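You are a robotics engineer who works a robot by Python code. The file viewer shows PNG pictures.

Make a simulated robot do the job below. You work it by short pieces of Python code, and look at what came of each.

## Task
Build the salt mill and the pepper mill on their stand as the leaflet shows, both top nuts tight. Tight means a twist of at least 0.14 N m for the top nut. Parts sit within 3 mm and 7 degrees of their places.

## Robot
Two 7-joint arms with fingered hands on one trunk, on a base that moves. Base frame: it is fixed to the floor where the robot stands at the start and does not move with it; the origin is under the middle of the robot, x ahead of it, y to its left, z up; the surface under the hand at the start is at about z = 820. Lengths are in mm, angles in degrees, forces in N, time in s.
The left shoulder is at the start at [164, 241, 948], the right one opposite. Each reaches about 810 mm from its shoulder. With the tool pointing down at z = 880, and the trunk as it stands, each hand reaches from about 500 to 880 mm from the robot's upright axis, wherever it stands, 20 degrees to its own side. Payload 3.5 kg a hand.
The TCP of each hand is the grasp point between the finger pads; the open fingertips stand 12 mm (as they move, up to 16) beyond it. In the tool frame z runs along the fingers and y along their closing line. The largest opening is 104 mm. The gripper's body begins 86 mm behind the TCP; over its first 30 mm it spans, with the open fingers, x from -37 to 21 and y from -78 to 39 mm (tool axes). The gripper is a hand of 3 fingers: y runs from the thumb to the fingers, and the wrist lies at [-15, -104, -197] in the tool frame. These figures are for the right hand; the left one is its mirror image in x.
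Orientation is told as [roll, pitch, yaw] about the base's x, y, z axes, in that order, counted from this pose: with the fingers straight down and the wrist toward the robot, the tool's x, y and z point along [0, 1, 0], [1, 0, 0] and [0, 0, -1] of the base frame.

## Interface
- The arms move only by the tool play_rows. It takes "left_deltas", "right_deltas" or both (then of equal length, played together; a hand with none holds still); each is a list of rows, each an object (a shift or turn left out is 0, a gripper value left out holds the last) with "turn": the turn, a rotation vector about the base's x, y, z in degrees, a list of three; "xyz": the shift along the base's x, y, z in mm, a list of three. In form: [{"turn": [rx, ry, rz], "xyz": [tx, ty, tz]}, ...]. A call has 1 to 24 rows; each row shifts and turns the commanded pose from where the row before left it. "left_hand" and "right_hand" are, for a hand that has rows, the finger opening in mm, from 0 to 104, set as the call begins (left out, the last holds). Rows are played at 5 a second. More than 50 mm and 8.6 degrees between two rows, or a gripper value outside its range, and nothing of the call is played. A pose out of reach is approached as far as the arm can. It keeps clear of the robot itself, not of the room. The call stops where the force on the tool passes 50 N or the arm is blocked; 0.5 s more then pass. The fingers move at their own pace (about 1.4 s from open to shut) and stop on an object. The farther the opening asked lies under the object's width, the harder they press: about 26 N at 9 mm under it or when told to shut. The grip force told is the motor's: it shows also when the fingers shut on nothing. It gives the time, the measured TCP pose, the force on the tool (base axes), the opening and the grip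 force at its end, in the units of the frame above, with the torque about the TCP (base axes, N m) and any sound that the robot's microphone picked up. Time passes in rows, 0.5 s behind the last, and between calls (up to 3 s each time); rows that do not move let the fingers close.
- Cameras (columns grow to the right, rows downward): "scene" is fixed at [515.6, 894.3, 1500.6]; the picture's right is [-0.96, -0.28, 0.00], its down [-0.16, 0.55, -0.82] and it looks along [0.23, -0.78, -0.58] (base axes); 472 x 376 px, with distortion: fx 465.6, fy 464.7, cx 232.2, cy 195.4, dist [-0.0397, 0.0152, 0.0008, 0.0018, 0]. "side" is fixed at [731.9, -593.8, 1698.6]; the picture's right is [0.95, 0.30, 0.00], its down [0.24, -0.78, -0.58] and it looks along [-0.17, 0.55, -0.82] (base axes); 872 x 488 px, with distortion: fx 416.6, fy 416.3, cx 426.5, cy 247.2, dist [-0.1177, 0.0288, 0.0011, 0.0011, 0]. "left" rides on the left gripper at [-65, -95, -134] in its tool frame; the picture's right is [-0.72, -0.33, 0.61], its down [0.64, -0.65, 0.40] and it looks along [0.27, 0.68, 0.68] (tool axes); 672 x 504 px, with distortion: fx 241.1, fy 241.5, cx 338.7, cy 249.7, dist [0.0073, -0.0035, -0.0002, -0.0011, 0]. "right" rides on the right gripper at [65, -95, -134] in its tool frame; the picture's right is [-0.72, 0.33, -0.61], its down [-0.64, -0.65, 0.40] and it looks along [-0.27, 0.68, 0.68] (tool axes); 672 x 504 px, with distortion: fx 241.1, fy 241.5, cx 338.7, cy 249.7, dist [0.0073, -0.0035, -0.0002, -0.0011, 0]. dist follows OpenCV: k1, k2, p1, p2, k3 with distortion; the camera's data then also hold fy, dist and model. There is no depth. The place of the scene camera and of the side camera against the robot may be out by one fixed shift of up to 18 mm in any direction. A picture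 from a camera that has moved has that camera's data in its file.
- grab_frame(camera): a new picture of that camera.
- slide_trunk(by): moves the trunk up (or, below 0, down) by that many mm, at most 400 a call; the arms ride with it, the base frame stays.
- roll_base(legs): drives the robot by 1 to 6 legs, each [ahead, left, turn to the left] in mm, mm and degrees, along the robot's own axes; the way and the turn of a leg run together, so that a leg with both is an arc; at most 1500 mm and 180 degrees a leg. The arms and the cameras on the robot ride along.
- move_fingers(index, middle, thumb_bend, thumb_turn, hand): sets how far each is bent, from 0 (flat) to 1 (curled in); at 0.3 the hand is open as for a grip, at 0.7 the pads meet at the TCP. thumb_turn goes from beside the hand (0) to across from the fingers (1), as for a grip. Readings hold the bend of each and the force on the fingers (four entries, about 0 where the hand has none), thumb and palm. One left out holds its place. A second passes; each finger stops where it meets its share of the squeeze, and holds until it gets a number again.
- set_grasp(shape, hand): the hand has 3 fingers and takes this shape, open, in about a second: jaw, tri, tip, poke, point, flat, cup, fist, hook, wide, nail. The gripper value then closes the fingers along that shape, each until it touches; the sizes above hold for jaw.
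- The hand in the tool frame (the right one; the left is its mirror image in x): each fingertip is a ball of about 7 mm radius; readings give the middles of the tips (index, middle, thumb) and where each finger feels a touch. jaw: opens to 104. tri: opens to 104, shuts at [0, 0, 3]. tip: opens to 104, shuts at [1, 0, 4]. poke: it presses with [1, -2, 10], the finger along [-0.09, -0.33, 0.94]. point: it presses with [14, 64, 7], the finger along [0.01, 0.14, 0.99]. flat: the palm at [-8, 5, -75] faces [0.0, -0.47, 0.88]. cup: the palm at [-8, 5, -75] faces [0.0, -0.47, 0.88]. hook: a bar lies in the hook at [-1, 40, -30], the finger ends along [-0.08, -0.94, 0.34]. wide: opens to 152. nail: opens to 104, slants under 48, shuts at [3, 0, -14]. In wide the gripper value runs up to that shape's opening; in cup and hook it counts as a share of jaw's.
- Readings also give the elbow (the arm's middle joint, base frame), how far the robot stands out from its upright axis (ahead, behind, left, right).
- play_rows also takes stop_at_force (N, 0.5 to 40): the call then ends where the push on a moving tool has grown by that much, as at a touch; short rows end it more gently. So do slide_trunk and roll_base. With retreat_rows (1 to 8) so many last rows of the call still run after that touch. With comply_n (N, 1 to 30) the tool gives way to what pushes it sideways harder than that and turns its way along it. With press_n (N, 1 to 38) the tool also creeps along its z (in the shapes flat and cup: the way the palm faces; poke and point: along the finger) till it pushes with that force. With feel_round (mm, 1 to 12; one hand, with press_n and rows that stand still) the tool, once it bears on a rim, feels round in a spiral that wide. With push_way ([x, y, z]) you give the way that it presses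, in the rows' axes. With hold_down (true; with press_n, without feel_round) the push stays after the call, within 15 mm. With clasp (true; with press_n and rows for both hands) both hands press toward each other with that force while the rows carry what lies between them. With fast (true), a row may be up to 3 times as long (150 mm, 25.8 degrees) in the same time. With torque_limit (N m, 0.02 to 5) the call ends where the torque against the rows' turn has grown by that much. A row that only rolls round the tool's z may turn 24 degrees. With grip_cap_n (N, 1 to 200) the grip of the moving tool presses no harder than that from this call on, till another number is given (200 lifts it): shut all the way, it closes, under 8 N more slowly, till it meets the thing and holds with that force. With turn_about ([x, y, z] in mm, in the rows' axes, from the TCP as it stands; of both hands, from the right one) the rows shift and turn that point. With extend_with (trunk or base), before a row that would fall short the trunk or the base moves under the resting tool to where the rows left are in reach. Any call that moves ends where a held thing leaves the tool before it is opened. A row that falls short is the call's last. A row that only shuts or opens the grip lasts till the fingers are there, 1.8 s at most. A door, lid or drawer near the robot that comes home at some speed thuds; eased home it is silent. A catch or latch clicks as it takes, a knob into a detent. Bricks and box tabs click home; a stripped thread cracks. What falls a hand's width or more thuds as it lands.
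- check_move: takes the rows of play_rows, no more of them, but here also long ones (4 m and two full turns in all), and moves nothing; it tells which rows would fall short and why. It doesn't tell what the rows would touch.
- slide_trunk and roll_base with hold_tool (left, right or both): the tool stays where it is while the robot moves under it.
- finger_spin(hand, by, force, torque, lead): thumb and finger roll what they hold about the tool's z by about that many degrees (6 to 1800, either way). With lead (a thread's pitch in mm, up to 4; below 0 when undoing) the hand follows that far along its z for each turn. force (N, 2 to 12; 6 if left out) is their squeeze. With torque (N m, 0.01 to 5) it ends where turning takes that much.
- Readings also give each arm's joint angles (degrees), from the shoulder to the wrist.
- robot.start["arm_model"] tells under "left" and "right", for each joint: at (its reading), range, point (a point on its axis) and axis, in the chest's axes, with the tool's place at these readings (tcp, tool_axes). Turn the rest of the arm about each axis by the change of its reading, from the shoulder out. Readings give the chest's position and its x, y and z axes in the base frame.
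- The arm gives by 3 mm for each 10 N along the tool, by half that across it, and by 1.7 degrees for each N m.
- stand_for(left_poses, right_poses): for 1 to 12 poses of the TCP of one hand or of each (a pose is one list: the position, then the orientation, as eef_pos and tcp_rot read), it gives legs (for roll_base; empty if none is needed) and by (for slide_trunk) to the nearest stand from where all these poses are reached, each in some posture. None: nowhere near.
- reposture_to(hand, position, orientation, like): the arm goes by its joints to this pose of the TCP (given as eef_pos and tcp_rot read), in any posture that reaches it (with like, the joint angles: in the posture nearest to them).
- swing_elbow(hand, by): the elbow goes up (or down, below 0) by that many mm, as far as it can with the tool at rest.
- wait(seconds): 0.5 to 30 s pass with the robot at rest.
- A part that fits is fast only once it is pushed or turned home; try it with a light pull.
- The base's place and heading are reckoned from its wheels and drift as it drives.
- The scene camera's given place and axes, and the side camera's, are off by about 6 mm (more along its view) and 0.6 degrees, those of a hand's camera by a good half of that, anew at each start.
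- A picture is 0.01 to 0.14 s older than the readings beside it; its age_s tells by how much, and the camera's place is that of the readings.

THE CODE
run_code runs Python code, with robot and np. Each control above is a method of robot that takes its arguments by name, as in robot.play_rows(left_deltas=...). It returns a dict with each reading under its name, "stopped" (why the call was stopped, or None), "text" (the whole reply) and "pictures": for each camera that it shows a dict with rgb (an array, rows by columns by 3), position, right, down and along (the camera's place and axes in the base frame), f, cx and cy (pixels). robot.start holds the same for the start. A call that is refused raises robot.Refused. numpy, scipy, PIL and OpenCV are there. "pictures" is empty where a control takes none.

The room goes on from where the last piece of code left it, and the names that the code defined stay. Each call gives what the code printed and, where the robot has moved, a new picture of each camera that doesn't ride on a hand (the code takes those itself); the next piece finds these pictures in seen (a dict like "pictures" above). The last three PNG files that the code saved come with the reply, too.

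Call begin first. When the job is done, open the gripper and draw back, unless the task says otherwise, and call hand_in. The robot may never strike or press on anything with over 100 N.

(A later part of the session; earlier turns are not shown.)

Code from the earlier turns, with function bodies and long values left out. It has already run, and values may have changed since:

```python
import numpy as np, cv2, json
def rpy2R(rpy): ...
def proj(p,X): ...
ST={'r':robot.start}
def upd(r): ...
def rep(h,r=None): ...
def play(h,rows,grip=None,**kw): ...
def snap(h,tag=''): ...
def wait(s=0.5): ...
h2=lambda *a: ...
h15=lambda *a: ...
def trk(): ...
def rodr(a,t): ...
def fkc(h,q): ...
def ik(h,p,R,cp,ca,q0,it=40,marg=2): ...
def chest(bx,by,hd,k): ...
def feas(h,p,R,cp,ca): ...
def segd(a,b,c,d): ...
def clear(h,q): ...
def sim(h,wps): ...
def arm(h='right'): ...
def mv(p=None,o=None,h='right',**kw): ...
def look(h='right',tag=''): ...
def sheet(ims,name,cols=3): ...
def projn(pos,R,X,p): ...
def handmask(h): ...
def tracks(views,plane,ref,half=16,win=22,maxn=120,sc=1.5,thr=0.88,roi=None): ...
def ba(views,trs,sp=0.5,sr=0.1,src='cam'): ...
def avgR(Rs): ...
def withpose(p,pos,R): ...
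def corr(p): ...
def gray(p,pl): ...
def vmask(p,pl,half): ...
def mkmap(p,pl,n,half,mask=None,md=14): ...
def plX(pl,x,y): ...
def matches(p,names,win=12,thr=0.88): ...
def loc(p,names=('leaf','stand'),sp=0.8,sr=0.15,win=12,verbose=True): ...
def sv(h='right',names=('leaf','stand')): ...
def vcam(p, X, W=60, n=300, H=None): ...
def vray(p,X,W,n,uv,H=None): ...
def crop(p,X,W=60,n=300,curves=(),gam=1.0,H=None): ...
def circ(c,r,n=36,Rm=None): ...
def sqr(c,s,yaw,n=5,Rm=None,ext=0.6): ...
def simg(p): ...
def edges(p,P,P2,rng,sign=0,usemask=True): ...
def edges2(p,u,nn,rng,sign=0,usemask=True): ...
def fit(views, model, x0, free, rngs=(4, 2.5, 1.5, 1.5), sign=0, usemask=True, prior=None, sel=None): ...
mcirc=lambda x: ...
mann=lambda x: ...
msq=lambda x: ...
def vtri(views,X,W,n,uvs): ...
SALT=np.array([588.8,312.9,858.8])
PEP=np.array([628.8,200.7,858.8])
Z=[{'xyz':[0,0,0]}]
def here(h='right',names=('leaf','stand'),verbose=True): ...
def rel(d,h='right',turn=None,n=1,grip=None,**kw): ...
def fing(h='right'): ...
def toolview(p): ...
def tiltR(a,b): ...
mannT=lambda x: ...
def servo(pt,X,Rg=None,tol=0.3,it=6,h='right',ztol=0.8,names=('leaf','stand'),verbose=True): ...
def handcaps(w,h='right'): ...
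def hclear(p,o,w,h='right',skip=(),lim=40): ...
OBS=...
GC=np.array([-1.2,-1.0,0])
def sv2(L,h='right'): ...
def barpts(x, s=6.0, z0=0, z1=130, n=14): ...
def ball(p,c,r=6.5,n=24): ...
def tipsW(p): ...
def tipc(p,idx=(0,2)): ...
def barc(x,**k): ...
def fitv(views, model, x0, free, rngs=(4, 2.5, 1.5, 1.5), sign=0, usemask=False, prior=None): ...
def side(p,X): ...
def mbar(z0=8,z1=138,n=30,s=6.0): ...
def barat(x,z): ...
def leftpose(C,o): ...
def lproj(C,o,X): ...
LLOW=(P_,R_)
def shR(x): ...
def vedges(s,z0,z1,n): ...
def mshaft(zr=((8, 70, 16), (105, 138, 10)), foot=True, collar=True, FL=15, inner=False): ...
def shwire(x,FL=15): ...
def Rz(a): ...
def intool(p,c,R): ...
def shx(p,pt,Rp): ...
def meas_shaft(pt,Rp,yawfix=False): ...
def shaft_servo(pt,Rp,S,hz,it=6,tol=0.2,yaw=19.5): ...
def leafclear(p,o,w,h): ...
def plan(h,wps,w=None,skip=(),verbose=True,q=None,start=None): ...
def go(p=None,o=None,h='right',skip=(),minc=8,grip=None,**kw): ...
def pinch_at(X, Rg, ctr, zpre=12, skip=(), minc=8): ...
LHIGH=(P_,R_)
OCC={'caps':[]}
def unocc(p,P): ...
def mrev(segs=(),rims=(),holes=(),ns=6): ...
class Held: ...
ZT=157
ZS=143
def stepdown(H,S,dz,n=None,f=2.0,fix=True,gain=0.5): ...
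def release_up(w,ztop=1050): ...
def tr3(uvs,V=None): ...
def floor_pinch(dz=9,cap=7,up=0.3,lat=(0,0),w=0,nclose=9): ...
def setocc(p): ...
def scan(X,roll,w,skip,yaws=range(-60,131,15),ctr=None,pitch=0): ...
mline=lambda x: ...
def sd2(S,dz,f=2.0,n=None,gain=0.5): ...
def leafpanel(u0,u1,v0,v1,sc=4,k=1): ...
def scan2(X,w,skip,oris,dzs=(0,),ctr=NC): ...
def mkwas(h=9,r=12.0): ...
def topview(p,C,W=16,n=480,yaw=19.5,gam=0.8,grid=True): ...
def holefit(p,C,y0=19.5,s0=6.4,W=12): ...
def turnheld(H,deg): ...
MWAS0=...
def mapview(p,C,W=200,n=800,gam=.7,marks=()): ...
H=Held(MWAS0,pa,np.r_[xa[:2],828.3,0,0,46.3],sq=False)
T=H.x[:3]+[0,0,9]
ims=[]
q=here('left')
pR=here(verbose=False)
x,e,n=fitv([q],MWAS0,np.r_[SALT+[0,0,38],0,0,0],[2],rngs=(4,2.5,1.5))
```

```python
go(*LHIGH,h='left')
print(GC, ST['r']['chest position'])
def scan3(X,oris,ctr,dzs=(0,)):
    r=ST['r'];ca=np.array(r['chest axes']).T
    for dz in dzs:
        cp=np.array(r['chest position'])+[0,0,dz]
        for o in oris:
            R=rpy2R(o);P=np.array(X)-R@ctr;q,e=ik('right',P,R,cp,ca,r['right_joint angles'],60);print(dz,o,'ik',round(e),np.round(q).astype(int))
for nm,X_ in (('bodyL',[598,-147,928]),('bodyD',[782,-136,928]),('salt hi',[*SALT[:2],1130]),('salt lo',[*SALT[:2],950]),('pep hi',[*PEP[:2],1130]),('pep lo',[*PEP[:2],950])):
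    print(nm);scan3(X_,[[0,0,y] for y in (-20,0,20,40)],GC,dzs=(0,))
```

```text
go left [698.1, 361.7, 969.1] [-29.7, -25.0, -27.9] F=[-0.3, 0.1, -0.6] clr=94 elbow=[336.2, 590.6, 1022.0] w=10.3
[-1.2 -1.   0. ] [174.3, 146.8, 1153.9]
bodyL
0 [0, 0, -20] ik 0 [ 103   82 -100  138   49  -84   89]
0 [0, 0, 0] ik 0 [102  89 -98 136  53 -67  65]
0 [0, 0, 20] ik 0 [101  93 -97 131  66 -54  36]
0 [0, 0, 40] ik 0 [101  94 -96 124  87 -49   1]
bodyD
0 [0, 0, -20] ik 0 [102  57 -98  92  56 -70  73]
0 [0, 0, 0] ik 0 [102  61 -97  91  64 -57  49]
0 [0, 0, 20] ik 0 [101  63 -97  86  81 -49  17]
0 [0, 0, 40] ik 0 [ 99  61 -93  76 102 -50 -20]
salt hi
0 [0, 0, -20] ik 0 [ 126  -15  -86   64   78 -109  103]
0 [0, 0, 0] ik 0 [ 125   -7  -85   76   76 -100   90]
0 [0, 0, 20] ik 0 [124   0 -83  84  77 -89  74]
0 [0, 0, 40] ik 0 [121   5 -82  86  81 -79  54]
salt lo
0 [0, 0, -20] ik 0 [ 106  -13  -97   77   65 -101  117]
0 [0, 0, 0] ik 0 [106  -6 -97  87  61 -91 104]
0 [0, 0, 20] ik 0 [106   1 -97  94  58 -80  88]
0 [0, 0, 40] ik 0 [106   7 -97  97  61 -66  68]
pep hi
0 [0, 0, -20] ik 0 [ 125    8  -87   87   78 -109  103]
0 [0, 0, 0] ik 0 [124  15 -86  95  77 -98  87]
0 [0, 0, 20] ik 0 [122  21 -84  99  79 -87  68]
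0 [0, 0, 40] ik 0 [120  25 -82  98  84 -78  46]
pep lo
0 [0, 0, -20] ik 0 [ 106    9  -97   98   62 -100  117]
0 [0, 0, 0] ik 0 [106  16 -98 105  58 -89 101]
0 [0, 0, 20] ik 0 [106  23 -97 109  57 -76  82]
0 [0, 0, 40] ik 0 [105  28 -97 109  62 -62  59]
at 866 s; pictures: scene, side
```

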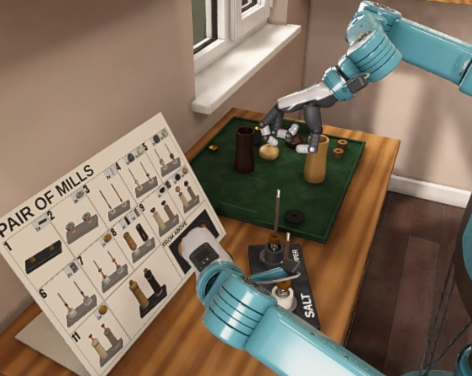

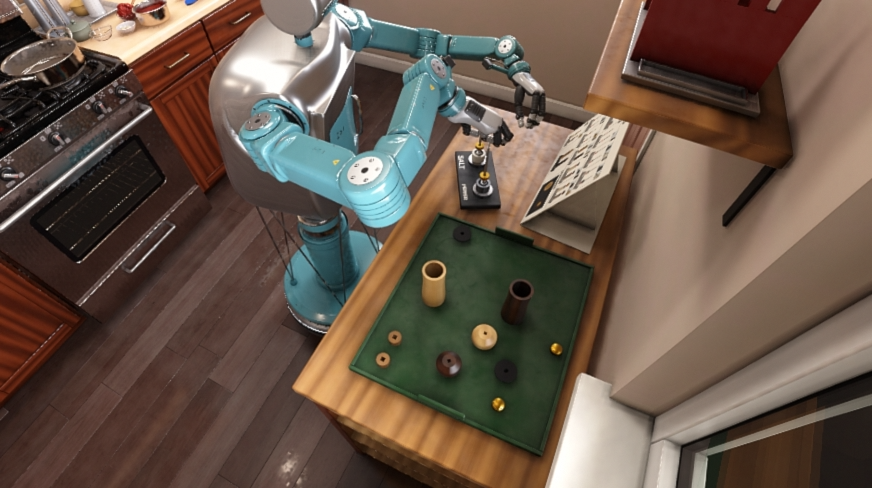

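```python
upd(robot.set_grasp(shape='tri',hand='right'));play('right',Z*3,76,grip_cap_n=200);fing()
R25=rpy2R([0,0,25]);VB=[]
go([640,-60,1060],R25)
go([690,-165,1010],[0,15,25]);sv2(VB)
go([640,-150,1000],R25);sv2(VB)
go([600,-180,990],R25);sv2(VB)
go([570,-170,975],R25);sv2(VB)
print([np.round(p['position']) for p in VB])
sheet([crop(p,[598,-147,915],150,450,gam=.8) for p in VB],'a.png',4)
```

```text
w 75.5 gf 0.1 ff [0.0, 0.0, 0.0, 0.1, 0.0, 0.0] tips [[8.8, 44.8, 4.4], [-9.4, 44.9, 4.0], [0.2, -45.6, 2.0]] []
go right [641.3, -57.9, 1059.1] [0.1, 0.3, 25.4] F=[-0.1, 0.3, -0.6] clr=73 elbow=[404.7, -338.4, 1180.3] w=75.7
go right [688.6, -164.6, 1009.5] [-0.2, 14.8, 25.1] F=[0.0, 0.1, 1.4] clr=49 elbow=[409.6, -334.8, 1173.2] w=75.7
go right [639.4, -149.2, 1000.8] [-0.2, 0.0, 25.0] F=[-0.1, 0.3, 0.5] clr=44 elbow=[331.6, -375.4, 1159.7] w=75.7
go right [599.8, -180.8, 989.1] [-0.2, 0.0, 25.0] F=[0.0, -0.2, -0.4] clr=36 elbow=[275.4, -385.7, 1161.1] w=75.7
go right [571.0, -168.3, 976.2] [0.2, -0.1, 25.5] F=[0.0, 0.2, -0.1] clr=19 elbow=[250.1, -389.7, 1154.0] w=75.7
[array([ 604., -131., 1168.]), array([ 520., -132., 1138.]), array([ 482., -164., 1127.]), array([ 452., -154., 1114.])]
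at 876 s; pictures: scene, side, a.png
```

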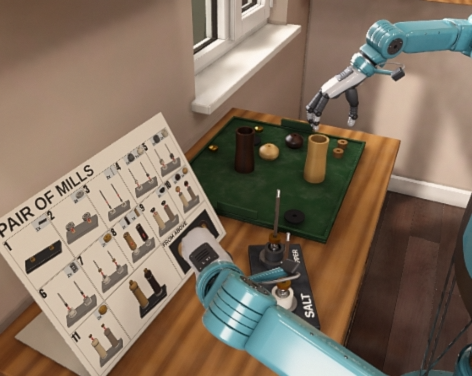

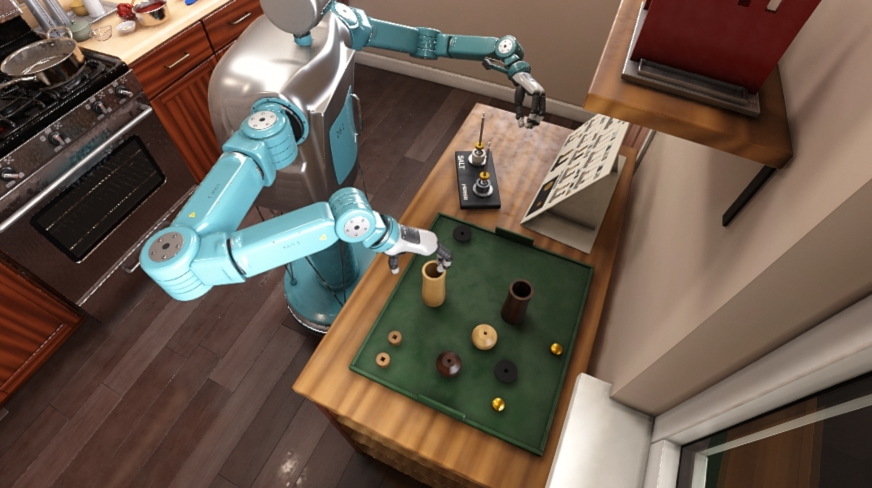

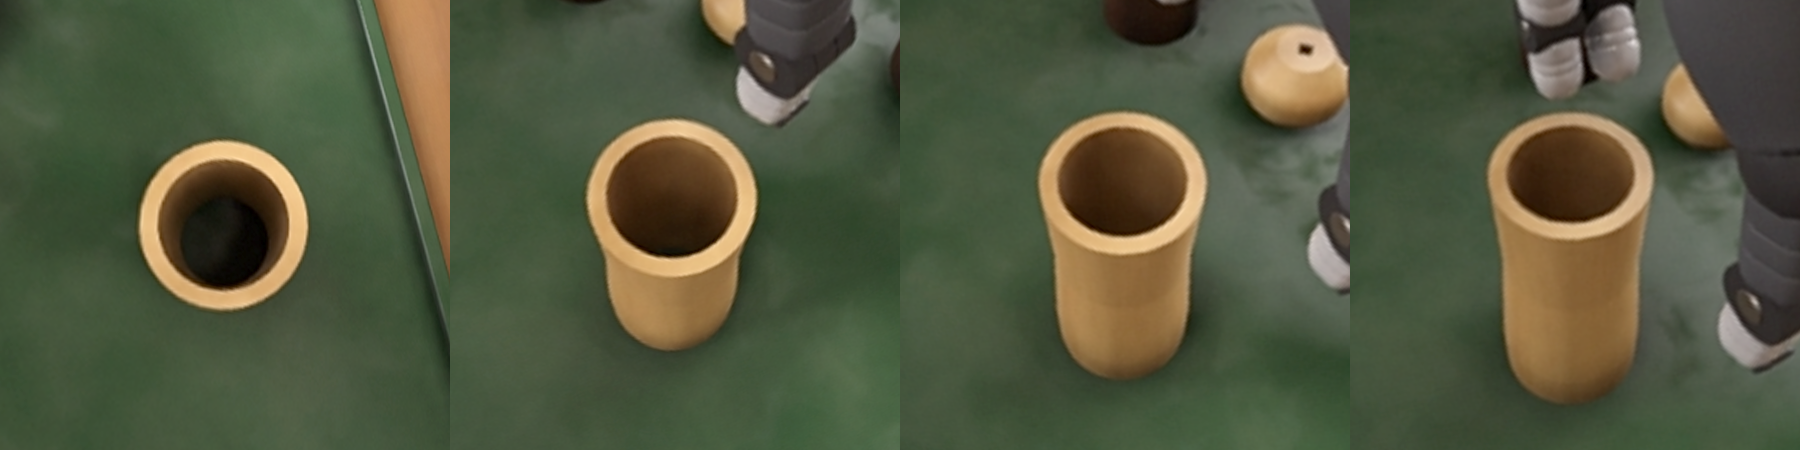

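```python
xb,e,n=fit(VB,mann,[598,-147,941,25,19.3],range(5),rngs=(6,4,2.5,1.5,1.5),usemask=False);print(xb,e,n)
# outline radii at several heights
def prof(views,C,zs,r0=25,rg=5):
    out=[]
    for z in zs:
        rs=[]
        for p in views:
            d=C[:2]-p['position'][:2];d/=np.linalg.norm(d)
            if p['position'][2]-z>3.2*np.hypot(*(C[:2]-p['position'][:2])):continue
            m=mrev([(r0,z-2,r0,z+2,'lr')],ns=3);OCC['caps']=[]
            P,N_=m(np.r_[C[:2],0,0,0,0],p,np.r_[C[:2],0,0,0,0]);ed,nn,ok=edges(p,P,N_,rg,0,False)
            sc=np.linalg.norm(proj(p,N_)-proj(p,P),axis=1)/0.1;off=((ed-proj(p,P))*nn).sum(1)/sc
            rs.append(r0+off[ok].mean() if ok.any() else np.nan)
        out.append((z,np.round(rs,1)))
    return out
for z,r_ in prof(VB[2:],xb[:3],np.arange(835,925,10)):print(z,r_)
sheet([crop(p,[598,-147,900],150,600,[circ(xb[:3],xb[3]),circ(xb[:3],xb[4]),circ(np.r_[xb[:2],828.5],26.5),circ(np.r_[xb[:2],828.5],xb[4])],gam=.7) for p in (VB[0],VB[2],VB[3])],'a.png',3)
```

```text
[ 599.01 -145.83  941.18   25.24   19.53] 0.19558144762312074 287
835 [27.4 27.3]
845 [27.3 27.3]
855 [27.2 27. ]
865 [26.5 26.4]
875 [25.9 25.8]
885 [25.2 25.1]
895 [24.6 24.5]
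905 [24.3 24.4]
915 [22.5 24.6]
at 876 s; pictures: a.png
```

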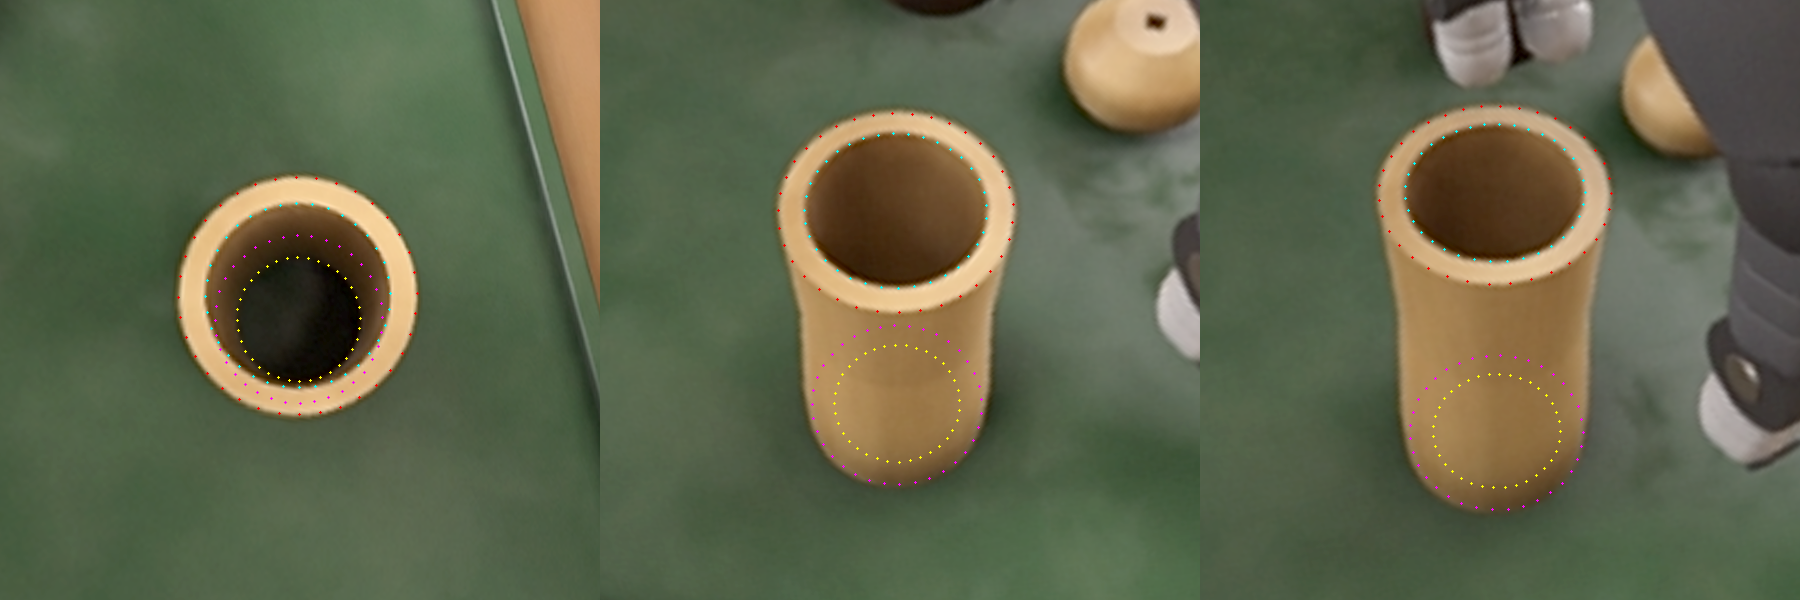

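```python
XB=xb[:3].copy()
go(XB+[0,0,30]-R25@GC,R25,skip=('bodyL',),grip=72)
go(XB+[0,0,-12]-R25@GC,R25,skip=('bodyL',),step=8,stop_at_force=3)
wait(0.5);p=corr(snap('right'));setocc(p)
def mkbody():
    pr=[(27.1,1,27.1,26),(27.1,26,25.1,56),(25.1,56,24.3,74),(24.3,80,25.0,104)]
    return mrev([(*s,'lr') for s in pr],[(25.1,112.8,'all','r'),(19.5,112.8,'in','r'),(27.1,0,'front','l'),(25.1,112.8,'back','l')],ns=6)
MBOD=mkbody()
x,e,n=fitv([p],MBOD,np.r_[XB[:2],828.4,0,0,0],[0,1],rngs=(4,2.5,1.5));print(x,e,n,'grasp centre',p['tv']+p['Rv']@GC);fing()
sheet([crop(p,XB+[0,0,-30],150,600,c,gam=.8) for c in ([],[MBOD(x,p,x)[0]])],'a.png',3)
```

```text
go right [599.5, -145.5, 969.8] [0.3, 0.0, 24.8] F=[0.1, -0.3, -0.6] clr=138 elbow=[298.4, -383.8, 1153.6] w=67.7
go right [599.9, -145.5, 930.5] [-0.3, 0.0, 24.9] F=[0.2, 0.2, -0.4] clr=98 elbow=[303.0, -383.4, 1152.3] w=71.6
[ 600.13 -146.57  828.4     0.      0.      0.  ] 0.15 66 grasp centre [ 598.82 -146.3   930.36]
w 71.6 gf 0.1 ff [0.0, 0.0, 0.0, 0.1, 0.0, 0.0] tips [[9.0, 42.5, 4.7], [-10.0, 43.4, 4.1], [0.5, -43.1, 3.4]] []
at 879 s; pictures: scene, side, a.png
```

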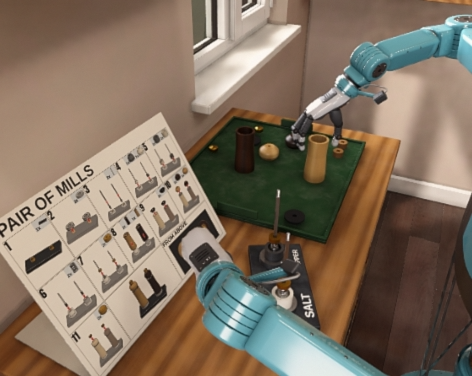

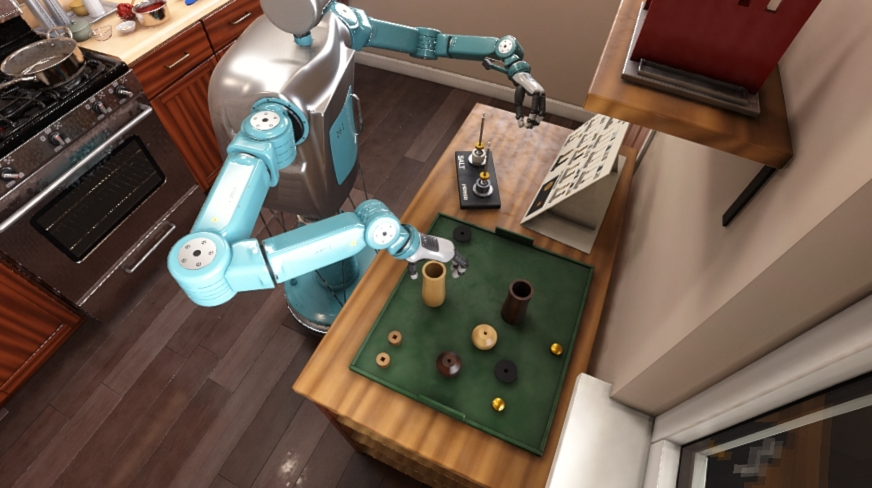

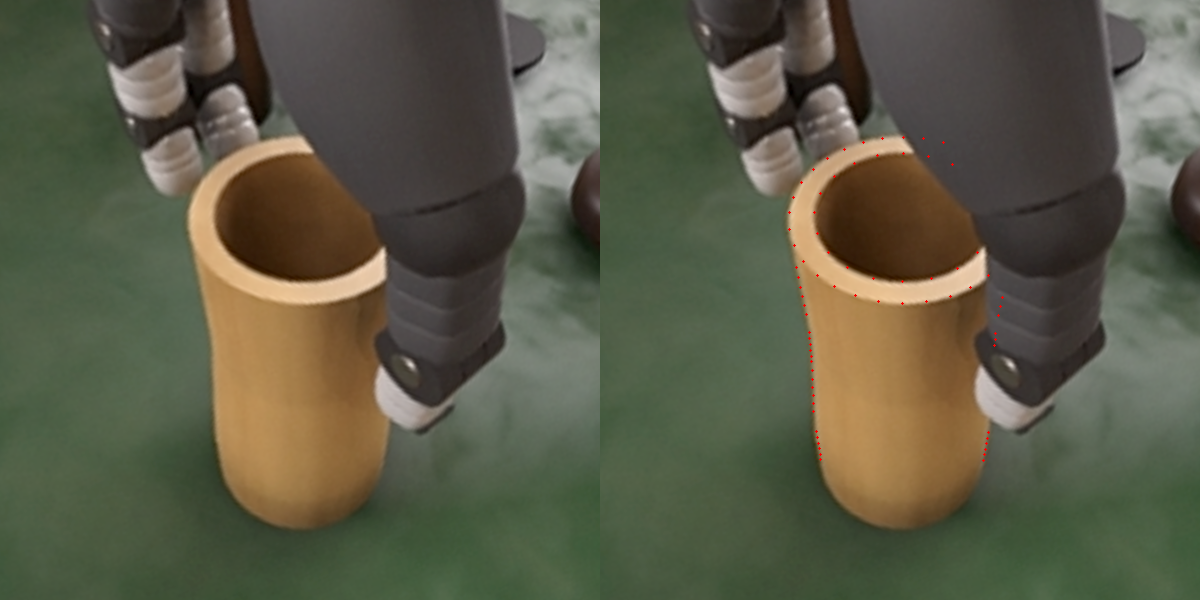

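```python
rel([1.1,-0.1,-2.0],n=2)
play('right',Z*10,0,grip_cap_n=5);fing()
play('right',Z*4,0,grip_cap_n=14);fing();rep('right')
wait(0.5);pa=corr(snap('right'));setocc(pa)
xa,e,n=fitv([pa],MBOD,x,[0,1,3,4],rngs=(4,2.5,1.5));print(xa,e,n)
rel([0,0,15],n=5);fing();wait(0.5);pb=corr(snap('right'));setocc(pb);rep('right')
H=Held(MBOD,pa,xa,sq=False)
x,e,n=fitv([pb],MBOD,shx(pb,H.pt,H.Rp),[0,1,2,3,4],rngs=(4,2.5,1.5),prior=[.05,.05,.3,.1,.1]);print(x,e,n,shx(pb,H.pt,H.Rp))
sheet([crop(q_,XB+[0,0,-30],150,600,[MBOD(x_,q_,x_)[0]],gam=.8) for q_,x_ in ((pa,xa),(pb,x))],'a.png',3)
```

```text
w 44.3 gf 5.0 ff [2.9, 2.4, 0.0, 0.0, 5.0, 0.0] tips [[9.6, 28.4, 4.5], [-8.6, 29.3, 4.6], [0.2, -31.4, 3.1]] ['right_touch: [[8.2, 22.5, 3.9], [-6.5, 23.5, 4.4], [0.2, -25.6, 2.4]]']
w 42.3 gf 13.9 ff [6.7, 6.9, 0.0, 0.1, 13.4, 0.0] tips [[9.1, 26.8, 4.1], [-9.8, 27.4, 3.5], [-0.3, -31.1, 3.1]] ['right_touch: [[8.5, 23.2, 4.6], [-6.6, 22.9, 3.7], [0.1, -25.7, 3.9]]']
t=884.1 right pos=[599.9, -145.2, 927.4] rot=[-0.3, 0.1, 24.8] F=[-0.1, -0.1, -0.2] T=[-0.04, 0.04, 0.01] w=42.3 gf=13.9 stop=None
[ 600.05 -145.47  828.4     0.07   -0.34    0.  ] 0.11 62
w 42.3 gf 14.0 ff [6.7, 6.8, 0.0, 0.0, 13.4, 0.0] tips [[9.1, 26.8, 4.1], [-9.8, 27.4, 3.5], [-0.3, -31.1, 3.1]] ['right_touch: [[8.3, 23.3, 4.0], [-7.2, 23.1, 4.0], [0.2, -25.9, 3.1]]']
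t=886.4 right pos=[600.5, -146.8, 943.4] rot=[-0.3, 0.0, 24.8] F=[0.4, -0.4, -0.9] T=[0.01, 0.0, -0.01] w=42.3 gf=13.6 stop=None
[ 600.02 -146.75  844.61   -0.03   -0.38    0.01] 0.08 61 [ 600.22 -146.75  844.34    0.     -0.39    0.01]
at 886 s; pictures: scene, side, a.png
```

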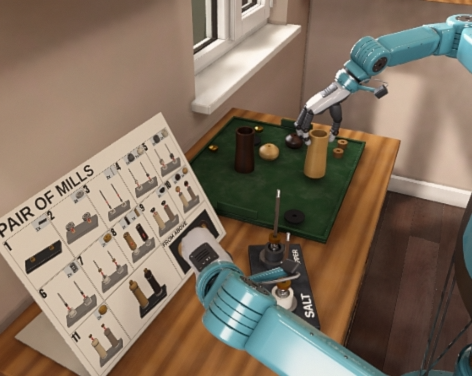

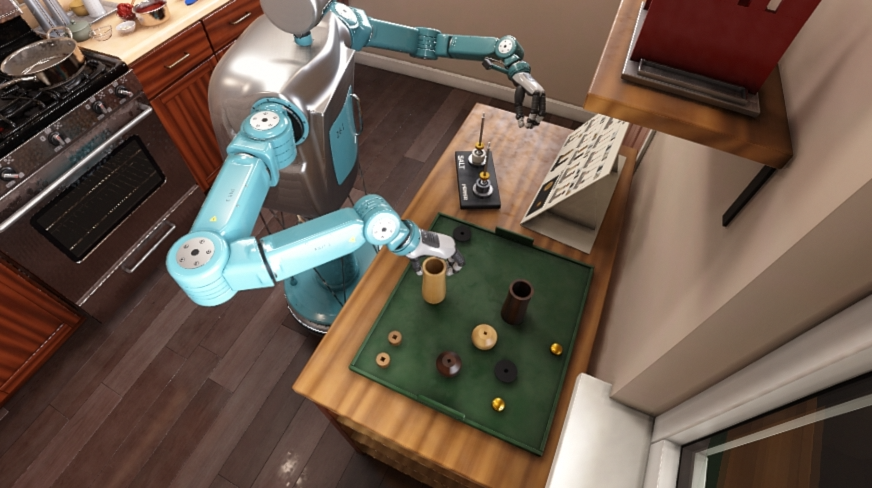

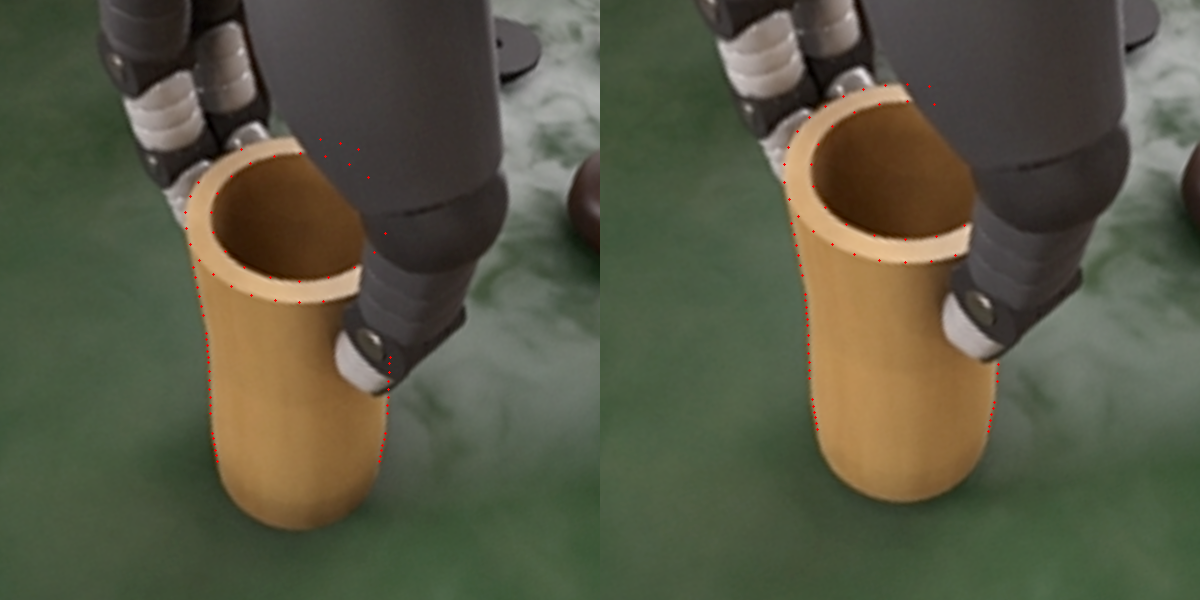

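```python
OBS.pop('bodyL',None)
go([600,-146,1145],R25)
go([590,120,1145],R25)
go(SALT+[0,0,ZT+20]-R25@H.pt,R25);fing()
H.meas(rngs=(6,4,2.5,1.5));print(H.x-np.r_[SALT,0,0,0],H.e,H.n);H.show(W=170,dz=45)
```

```text
go right [598.7, -144.5, 1143.9] [-0.3, 0.0, 24.8] F=[0.9, 1.1, -0.7] clr=231 elbow=[346.3, -363.3, 1186.2] w=42.1
go right [588.6, 121.0, 1146.0] [0.2, 0.1, 25.3] F=[-0.8, -0.3, -1.3] clr=256 elbow=[506.5, -196.6, 1238.2] w=41.4
go right [590.0, 310.8, 1133.8] [0.0, -0.2, 25.2] F=[0.5, 0.1, -0.7] clr=230 elbow=[510.9, -17.7, 1261.0] w=41.3
w 41.3 gf 13.9 ff [6.5, 6.9, 0.1, 0.0, 13.5, 0.1] tips [[9.1, 26.8, 4.1], [-9.0, 28.1, 3.8], [-1.3, -31.5, 2.9]] ['right_touch: [[6.5, 22.8, 4.1], [-7.5, 24.0, 3.8], [-1.0, -26.0, 2.9]]']
[  0.46  -2.3  176.72   0.28  -1.68   0.32] 0.26 85
at 892 s; pictures: scene, side, a.png
```

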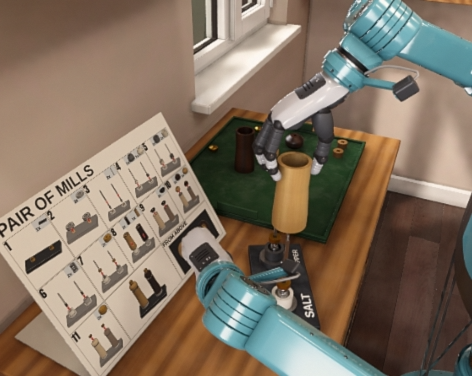

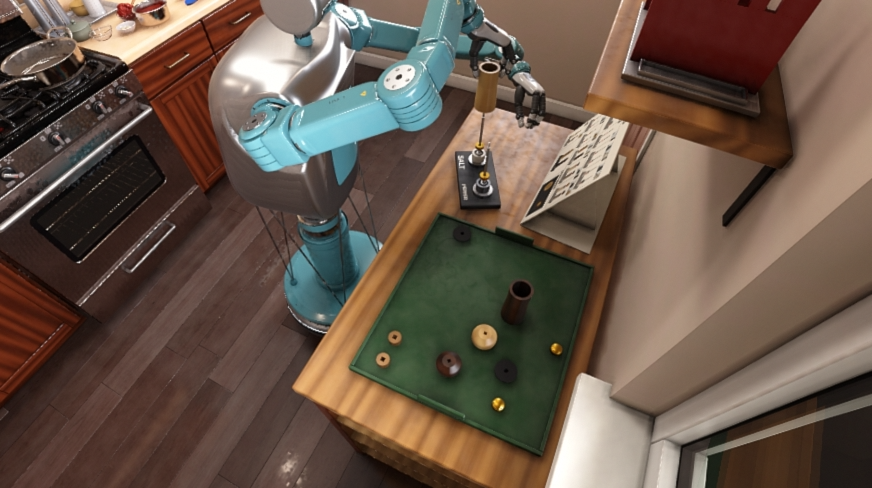

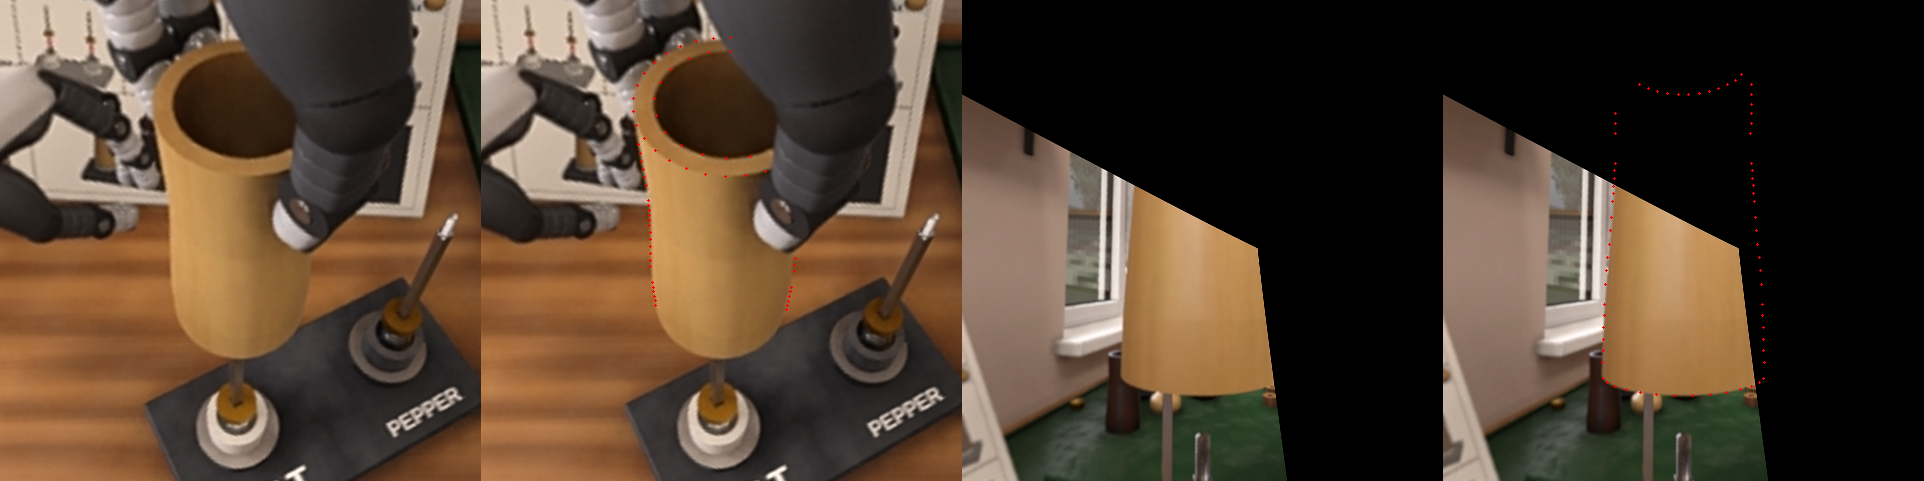

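```python
def mkbody():
    pr=[(27.1,1,27.1,26),(27.1,26,25.1,56),(25.1,56,24.3,74),(24.3,80,25.0,104)]
    return mrev([(*s,'lr') for s in pr],[(25.1,112.8,'all','r'),(19.5,112.8,'in','r'),(27.1,0,'front','lr')],ns=6)
MBOD=mkbody();H.model=MBOD
H.servo(SALT+[0,0,ZT+8],it=1,atol=0.8)
r=rel([0,0,-75],n=10,stop_at_force=2.5);rep('right')
go(*LLOW,h='left')
H.meas(rngs=(4,2.5,1.5));print(H.x-np.r_[SALT,0,0,0],H.e,H.n)
MBT=mrev([(19,0,19,22,'l')],[(19,23.8,'front','lr'),(19,23.8,'sides','lr'),(19,0,'front','lr')])
occ=OCC['caps'];OCC['caps']=[]
xbur,e,n=fitv([H.p,H.pl],MBT,np.r_[SALT+[0,0,-3.8],0,0,0],[0,1,2],rngs=(3,2,1.5));print('burr',xbur[:3]-SALT,e,n);OCC['caps']=occ
sheet([crop(q_,SALT+[0,0,zz],W_,480,[MBOD(H.x,q_,H.x)[0],MBT(xbur,q_,xbur)[0]]) for q_ in (H.p,H.pl) for zz,W_ in ((100,200),(15,70))],'a.png',4)
```

```text
0 [ 589.06  311.37 1035.36    0.69   -2.2     0.33] 0.23 93 err [ -0.26   1.53 -11.56] rot [-1.26 -0.4   0.  ]
  1 [ 589.25  313.1  1024.74    0.26   -0.11    0.3 ] 0.19 91 err [-0.45 -0.2  -0.94] rot [-0.06 -0.15  0.  ]
t=897.4 right pos=[589.8, 316.5, 1047.3] rot=[-1.3, -0.1, 25.2] F=[-0.4, -0.4, -0.8] T=[-0.02, -0.02, -0.01] w=41.3 gf=13.5 stop=None
go left [681.0, 386.7, 869.0] [-30.1, -25.2, -24.7] F=[0.6, -0.2, 0.5] clr=93 elbow=[302.0, 585.8, 976.6] w=10.3
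[ 1.23  0.74 91.24 -0.84  0.27  0.3 ] 0.28 100
burr [-0.02 -0.11 -3.73] 0.15 81
at 899 s; pictures: scene, side, a.png
```

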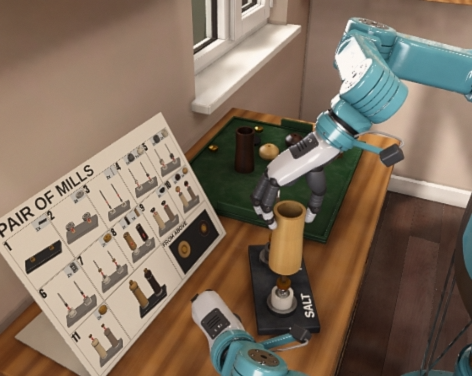

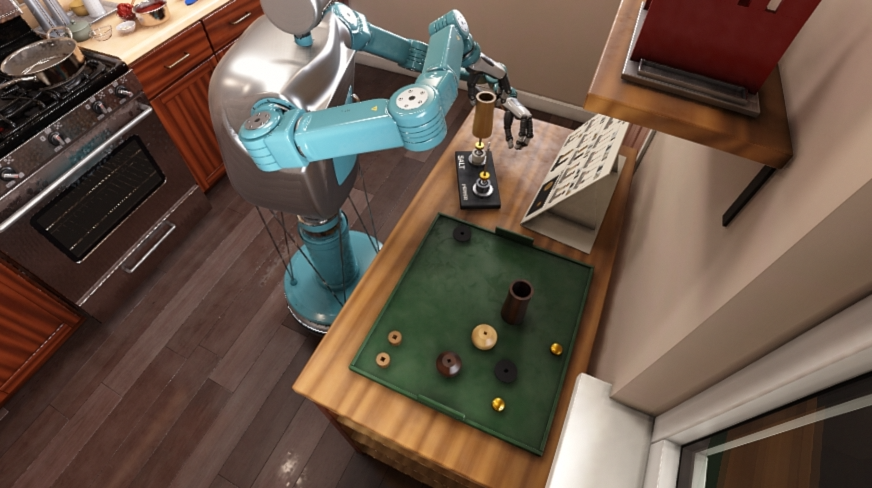

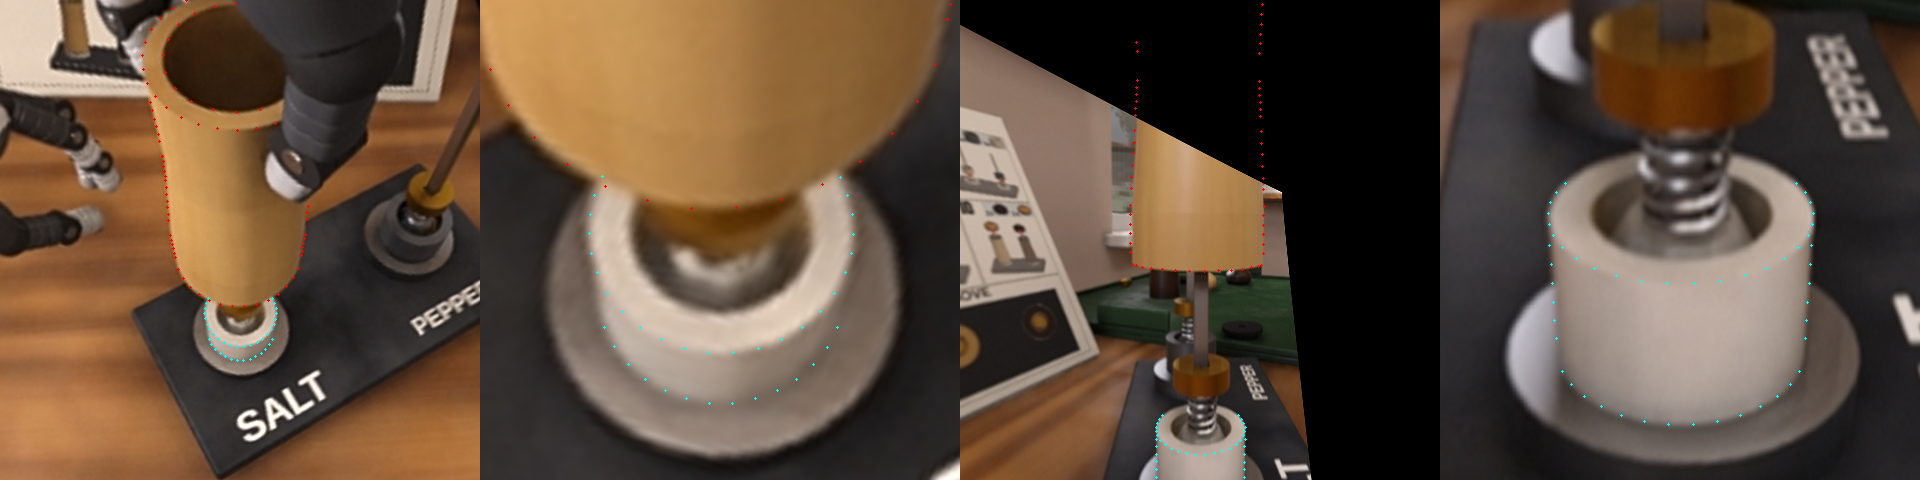

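```python
SB=np.r_[xbur[:2],SALT[2]]
H.servo(SB+[0,0,60],it=1,atol=0.7)
r=rel([0,0,-30],n=8,stop_at_force=2.5);rep('right')
H.servo(SB+[0,0,24],it=4,atol=0.7,tol=0.3)
H.show(W=90,dz=10)
```

```text
0 [589.94 313.74 950.    -0.7    0.31   0.3 ] 0.25 98 err [ -1.16  -0.95 -31.2 ] rot [ 0.17  0.4  -0.  ]
  1 [589.53 309.9  919.36  -1.79   3.1    0.29] 0.28 113 err [-0.76  2.89 -0.56] rot [1.78 1.03 0.  ]
t=903.2 right pos=[588.0, 315.6, 985.2] rot=[-1.3, -0.1, 25.2] F=[-0.5, -1.0, -0.9] T=[0.03, -0.03, -0.01] w=40.7 gf=14.2 stop=None
  0 [588.73 310.67 888.79  -0.72   1.99   0.31] 0.32 112 err [ 0.05  2.13 -5.99] rot [ 1.14  0.41 -0.  ]
  1 [587.83 312.88 883.04  -0.09  -0.02   0.35] 0.34 115 err [ 0.94 -0.09 -0.24] rot [-0.01  0.05  0.  ]
  2 [588.61 313.8  882.7   -0.32  -0.05   0.33] 0.28 113 err [ 0.16 -1.01  0.1 ] rot [-0.03  0.18  0.  ]
  3 [589.03 312.79 883.41  -0.17  -0.06   0.33] 0.32 119 err [-0.25 -0.   -0.61] rot [-0.04  0.09 -0.  ]
at 907 s; pictures: scene, side, a.png
```

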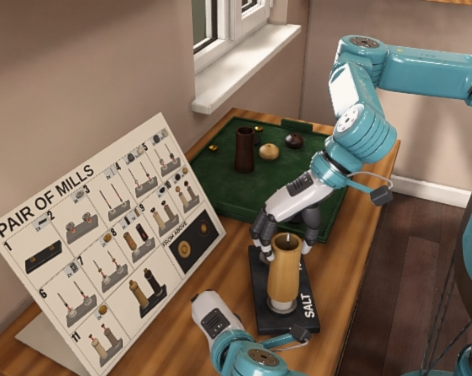

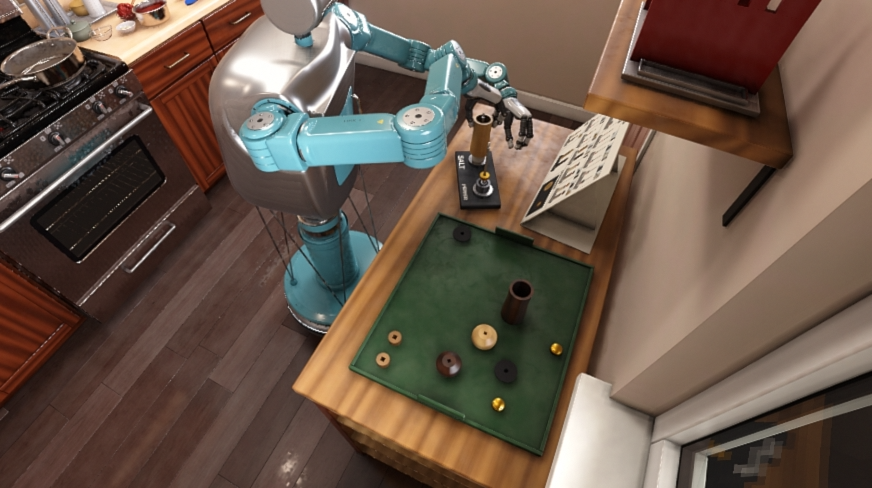

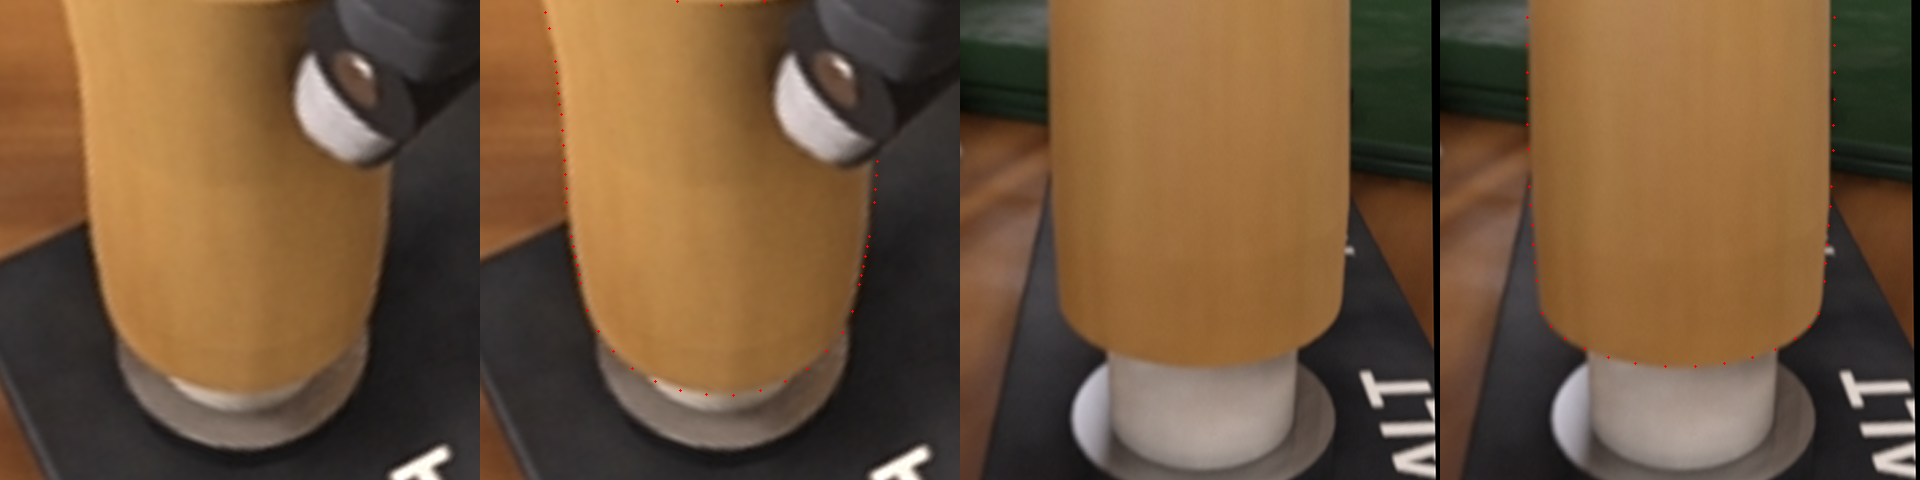

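```python
ims=[]
for dz in (3,3,4,8,7):
    ok=stepdown(H,SB,dz,gain=0.4,f=2.5)
    ims.append(crop(H.pl,SALT+[0,0,15],90,380))
    if not ok:break
sheet(ims,'a.png',5)
```

```text
z 21.4 xy err [-0.24  0.15] lean/yaw [0.07 0.03 0.31] slip [-0.05 -0.18 -0.03] F [0.6, -0.5, -0.8] gf 13.9 
z 18.3 xy err [-0.2   0.59] lean/yaw [0.32 0.08 0.33] slip [-0.06 -0.46  0.09] F [0.8, -1.1, 0.2] gf 13.9 
z 14.6 xy err [-0.33  0.44] lean/yaw [0.28 0.16 0.32] slip [-0.07  0.05  0.19] F [0.9, -0.4, -0.4] gf 14.0 
z 6.9 xy err [-0.49  0.33] lean/yaw [0.31 0.18 0.31] slip [ 0.06  0.03 -0.1 ] F [-0.4, -0.7, -0.4] gf 14.5 
z -0.6 xy err [0.47 0.02] lean/yaw [ 0.86 -0.05  0.31] slip [-0.21  0.67 -0.85] F [0.5, -1.2, 0.4] gf 14.1
at 913 s; pictures: scene, side, a.png
```

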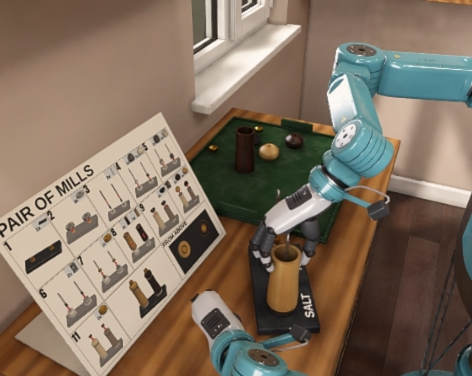

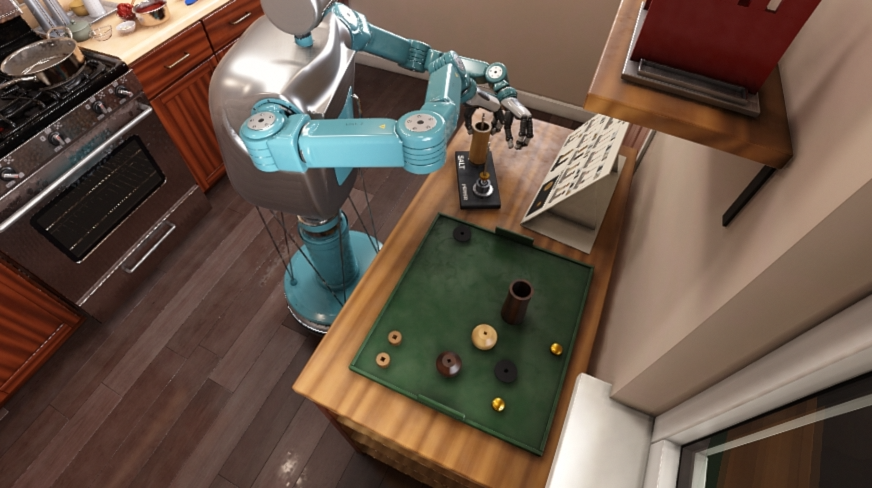

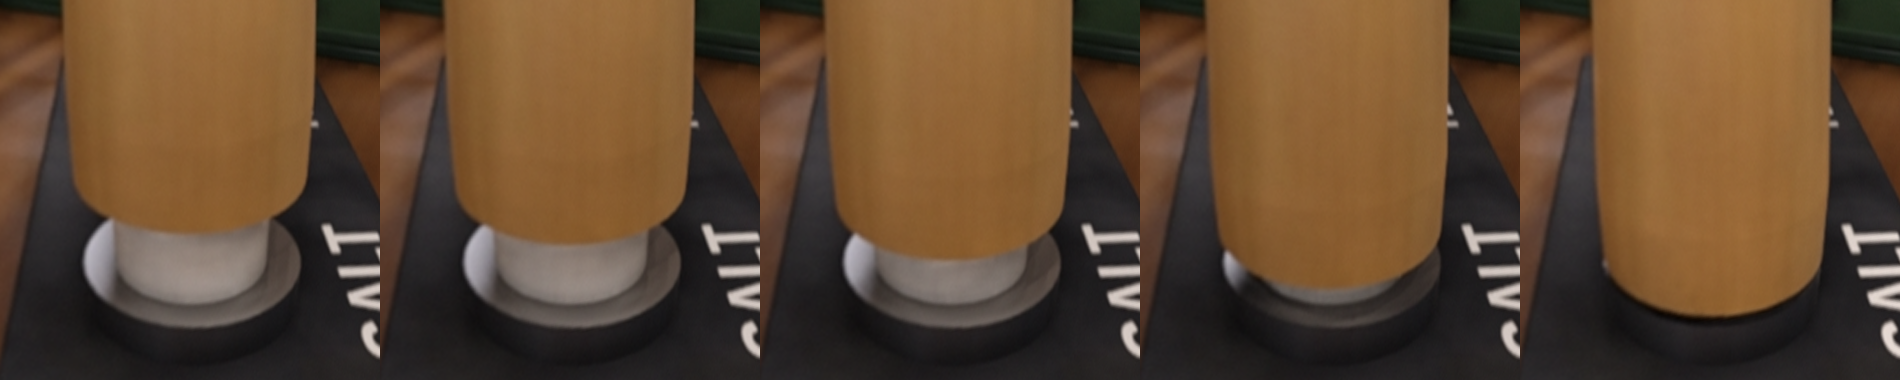

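```python
stepdown(H,SB,6,n=6,gain=0.2,f=4.0);fing()
im0=crop(H.pl,SALT+[0,0,15],90,480)
play('right',Z*6,72,grip_cap_n=200);fing()
rel([0,0,100],n=8);rep('right')
p=here(verbose=False);q=loc(snap('left'),verbose=False);setocc(p)
x,e,n=fitv([p,q],MBOD,np.r_[SALT+[0,0,-3.8],0,0,0],range(5),rngs=(4,2.5,1.5));print(x-np.r_[SALT,0,0,0],e,n)
OBS['saltb']=(SALT[0],SALT[1],969,27)
sheet([im0,crop(q,SALT+[0,0,15],90,480),crop(q,SALT+[0,0,60],200,480,[MBOD(x,q,x)[0]]),crop(p,SALT+[0,0,80],200,480,[MBOD(x,p,x)[0]])],'a.png',4)
```

```text
z -4.3 xy err [-0.38  0.46] lean/yaw [0.43 0.07 0.32] slip [ 0.51 -0.56  0.28] F [0.3, -1.1, 1.1] gf 14.2 STOP
w 40.9 gf 13.8 ff [7.8, 7.5, 0.1, 0.0, 14.4, 0.1] tips [[8.7, 27.4, 4.0], [-8.8, 27.9, 4.4], [0.0, -31.0, 3.0]] ['right_touch: [[7.2, 22.7, 4.1], [-6.5, 24.6, 4.7], [-0.2, -25.8, 3.4]]']
w 74.7 gf 0.1 ff [0.0, 0.0, 0.0, 0.1, 0.0, 0.0] tips [[9.2, 43.6, 3.8], [-8.6, 42.9, 4.2], [-0.2, -43.4, 2.6]] []
t=920.4 right pos=[590.2, 315.3, 1050.6] rot=[-0.2, -0.1, 25.3] F=[-1.2, 0.4, -0.2] T=[-0.01, -0.02, -0.02] w=74.7 gf=0.0 stop=None
[ 0.15 -0.53 -4.31 -0.06  0.11  0.  ] 0.26 165
at 921 s; pictures: scene, side, a.png
```

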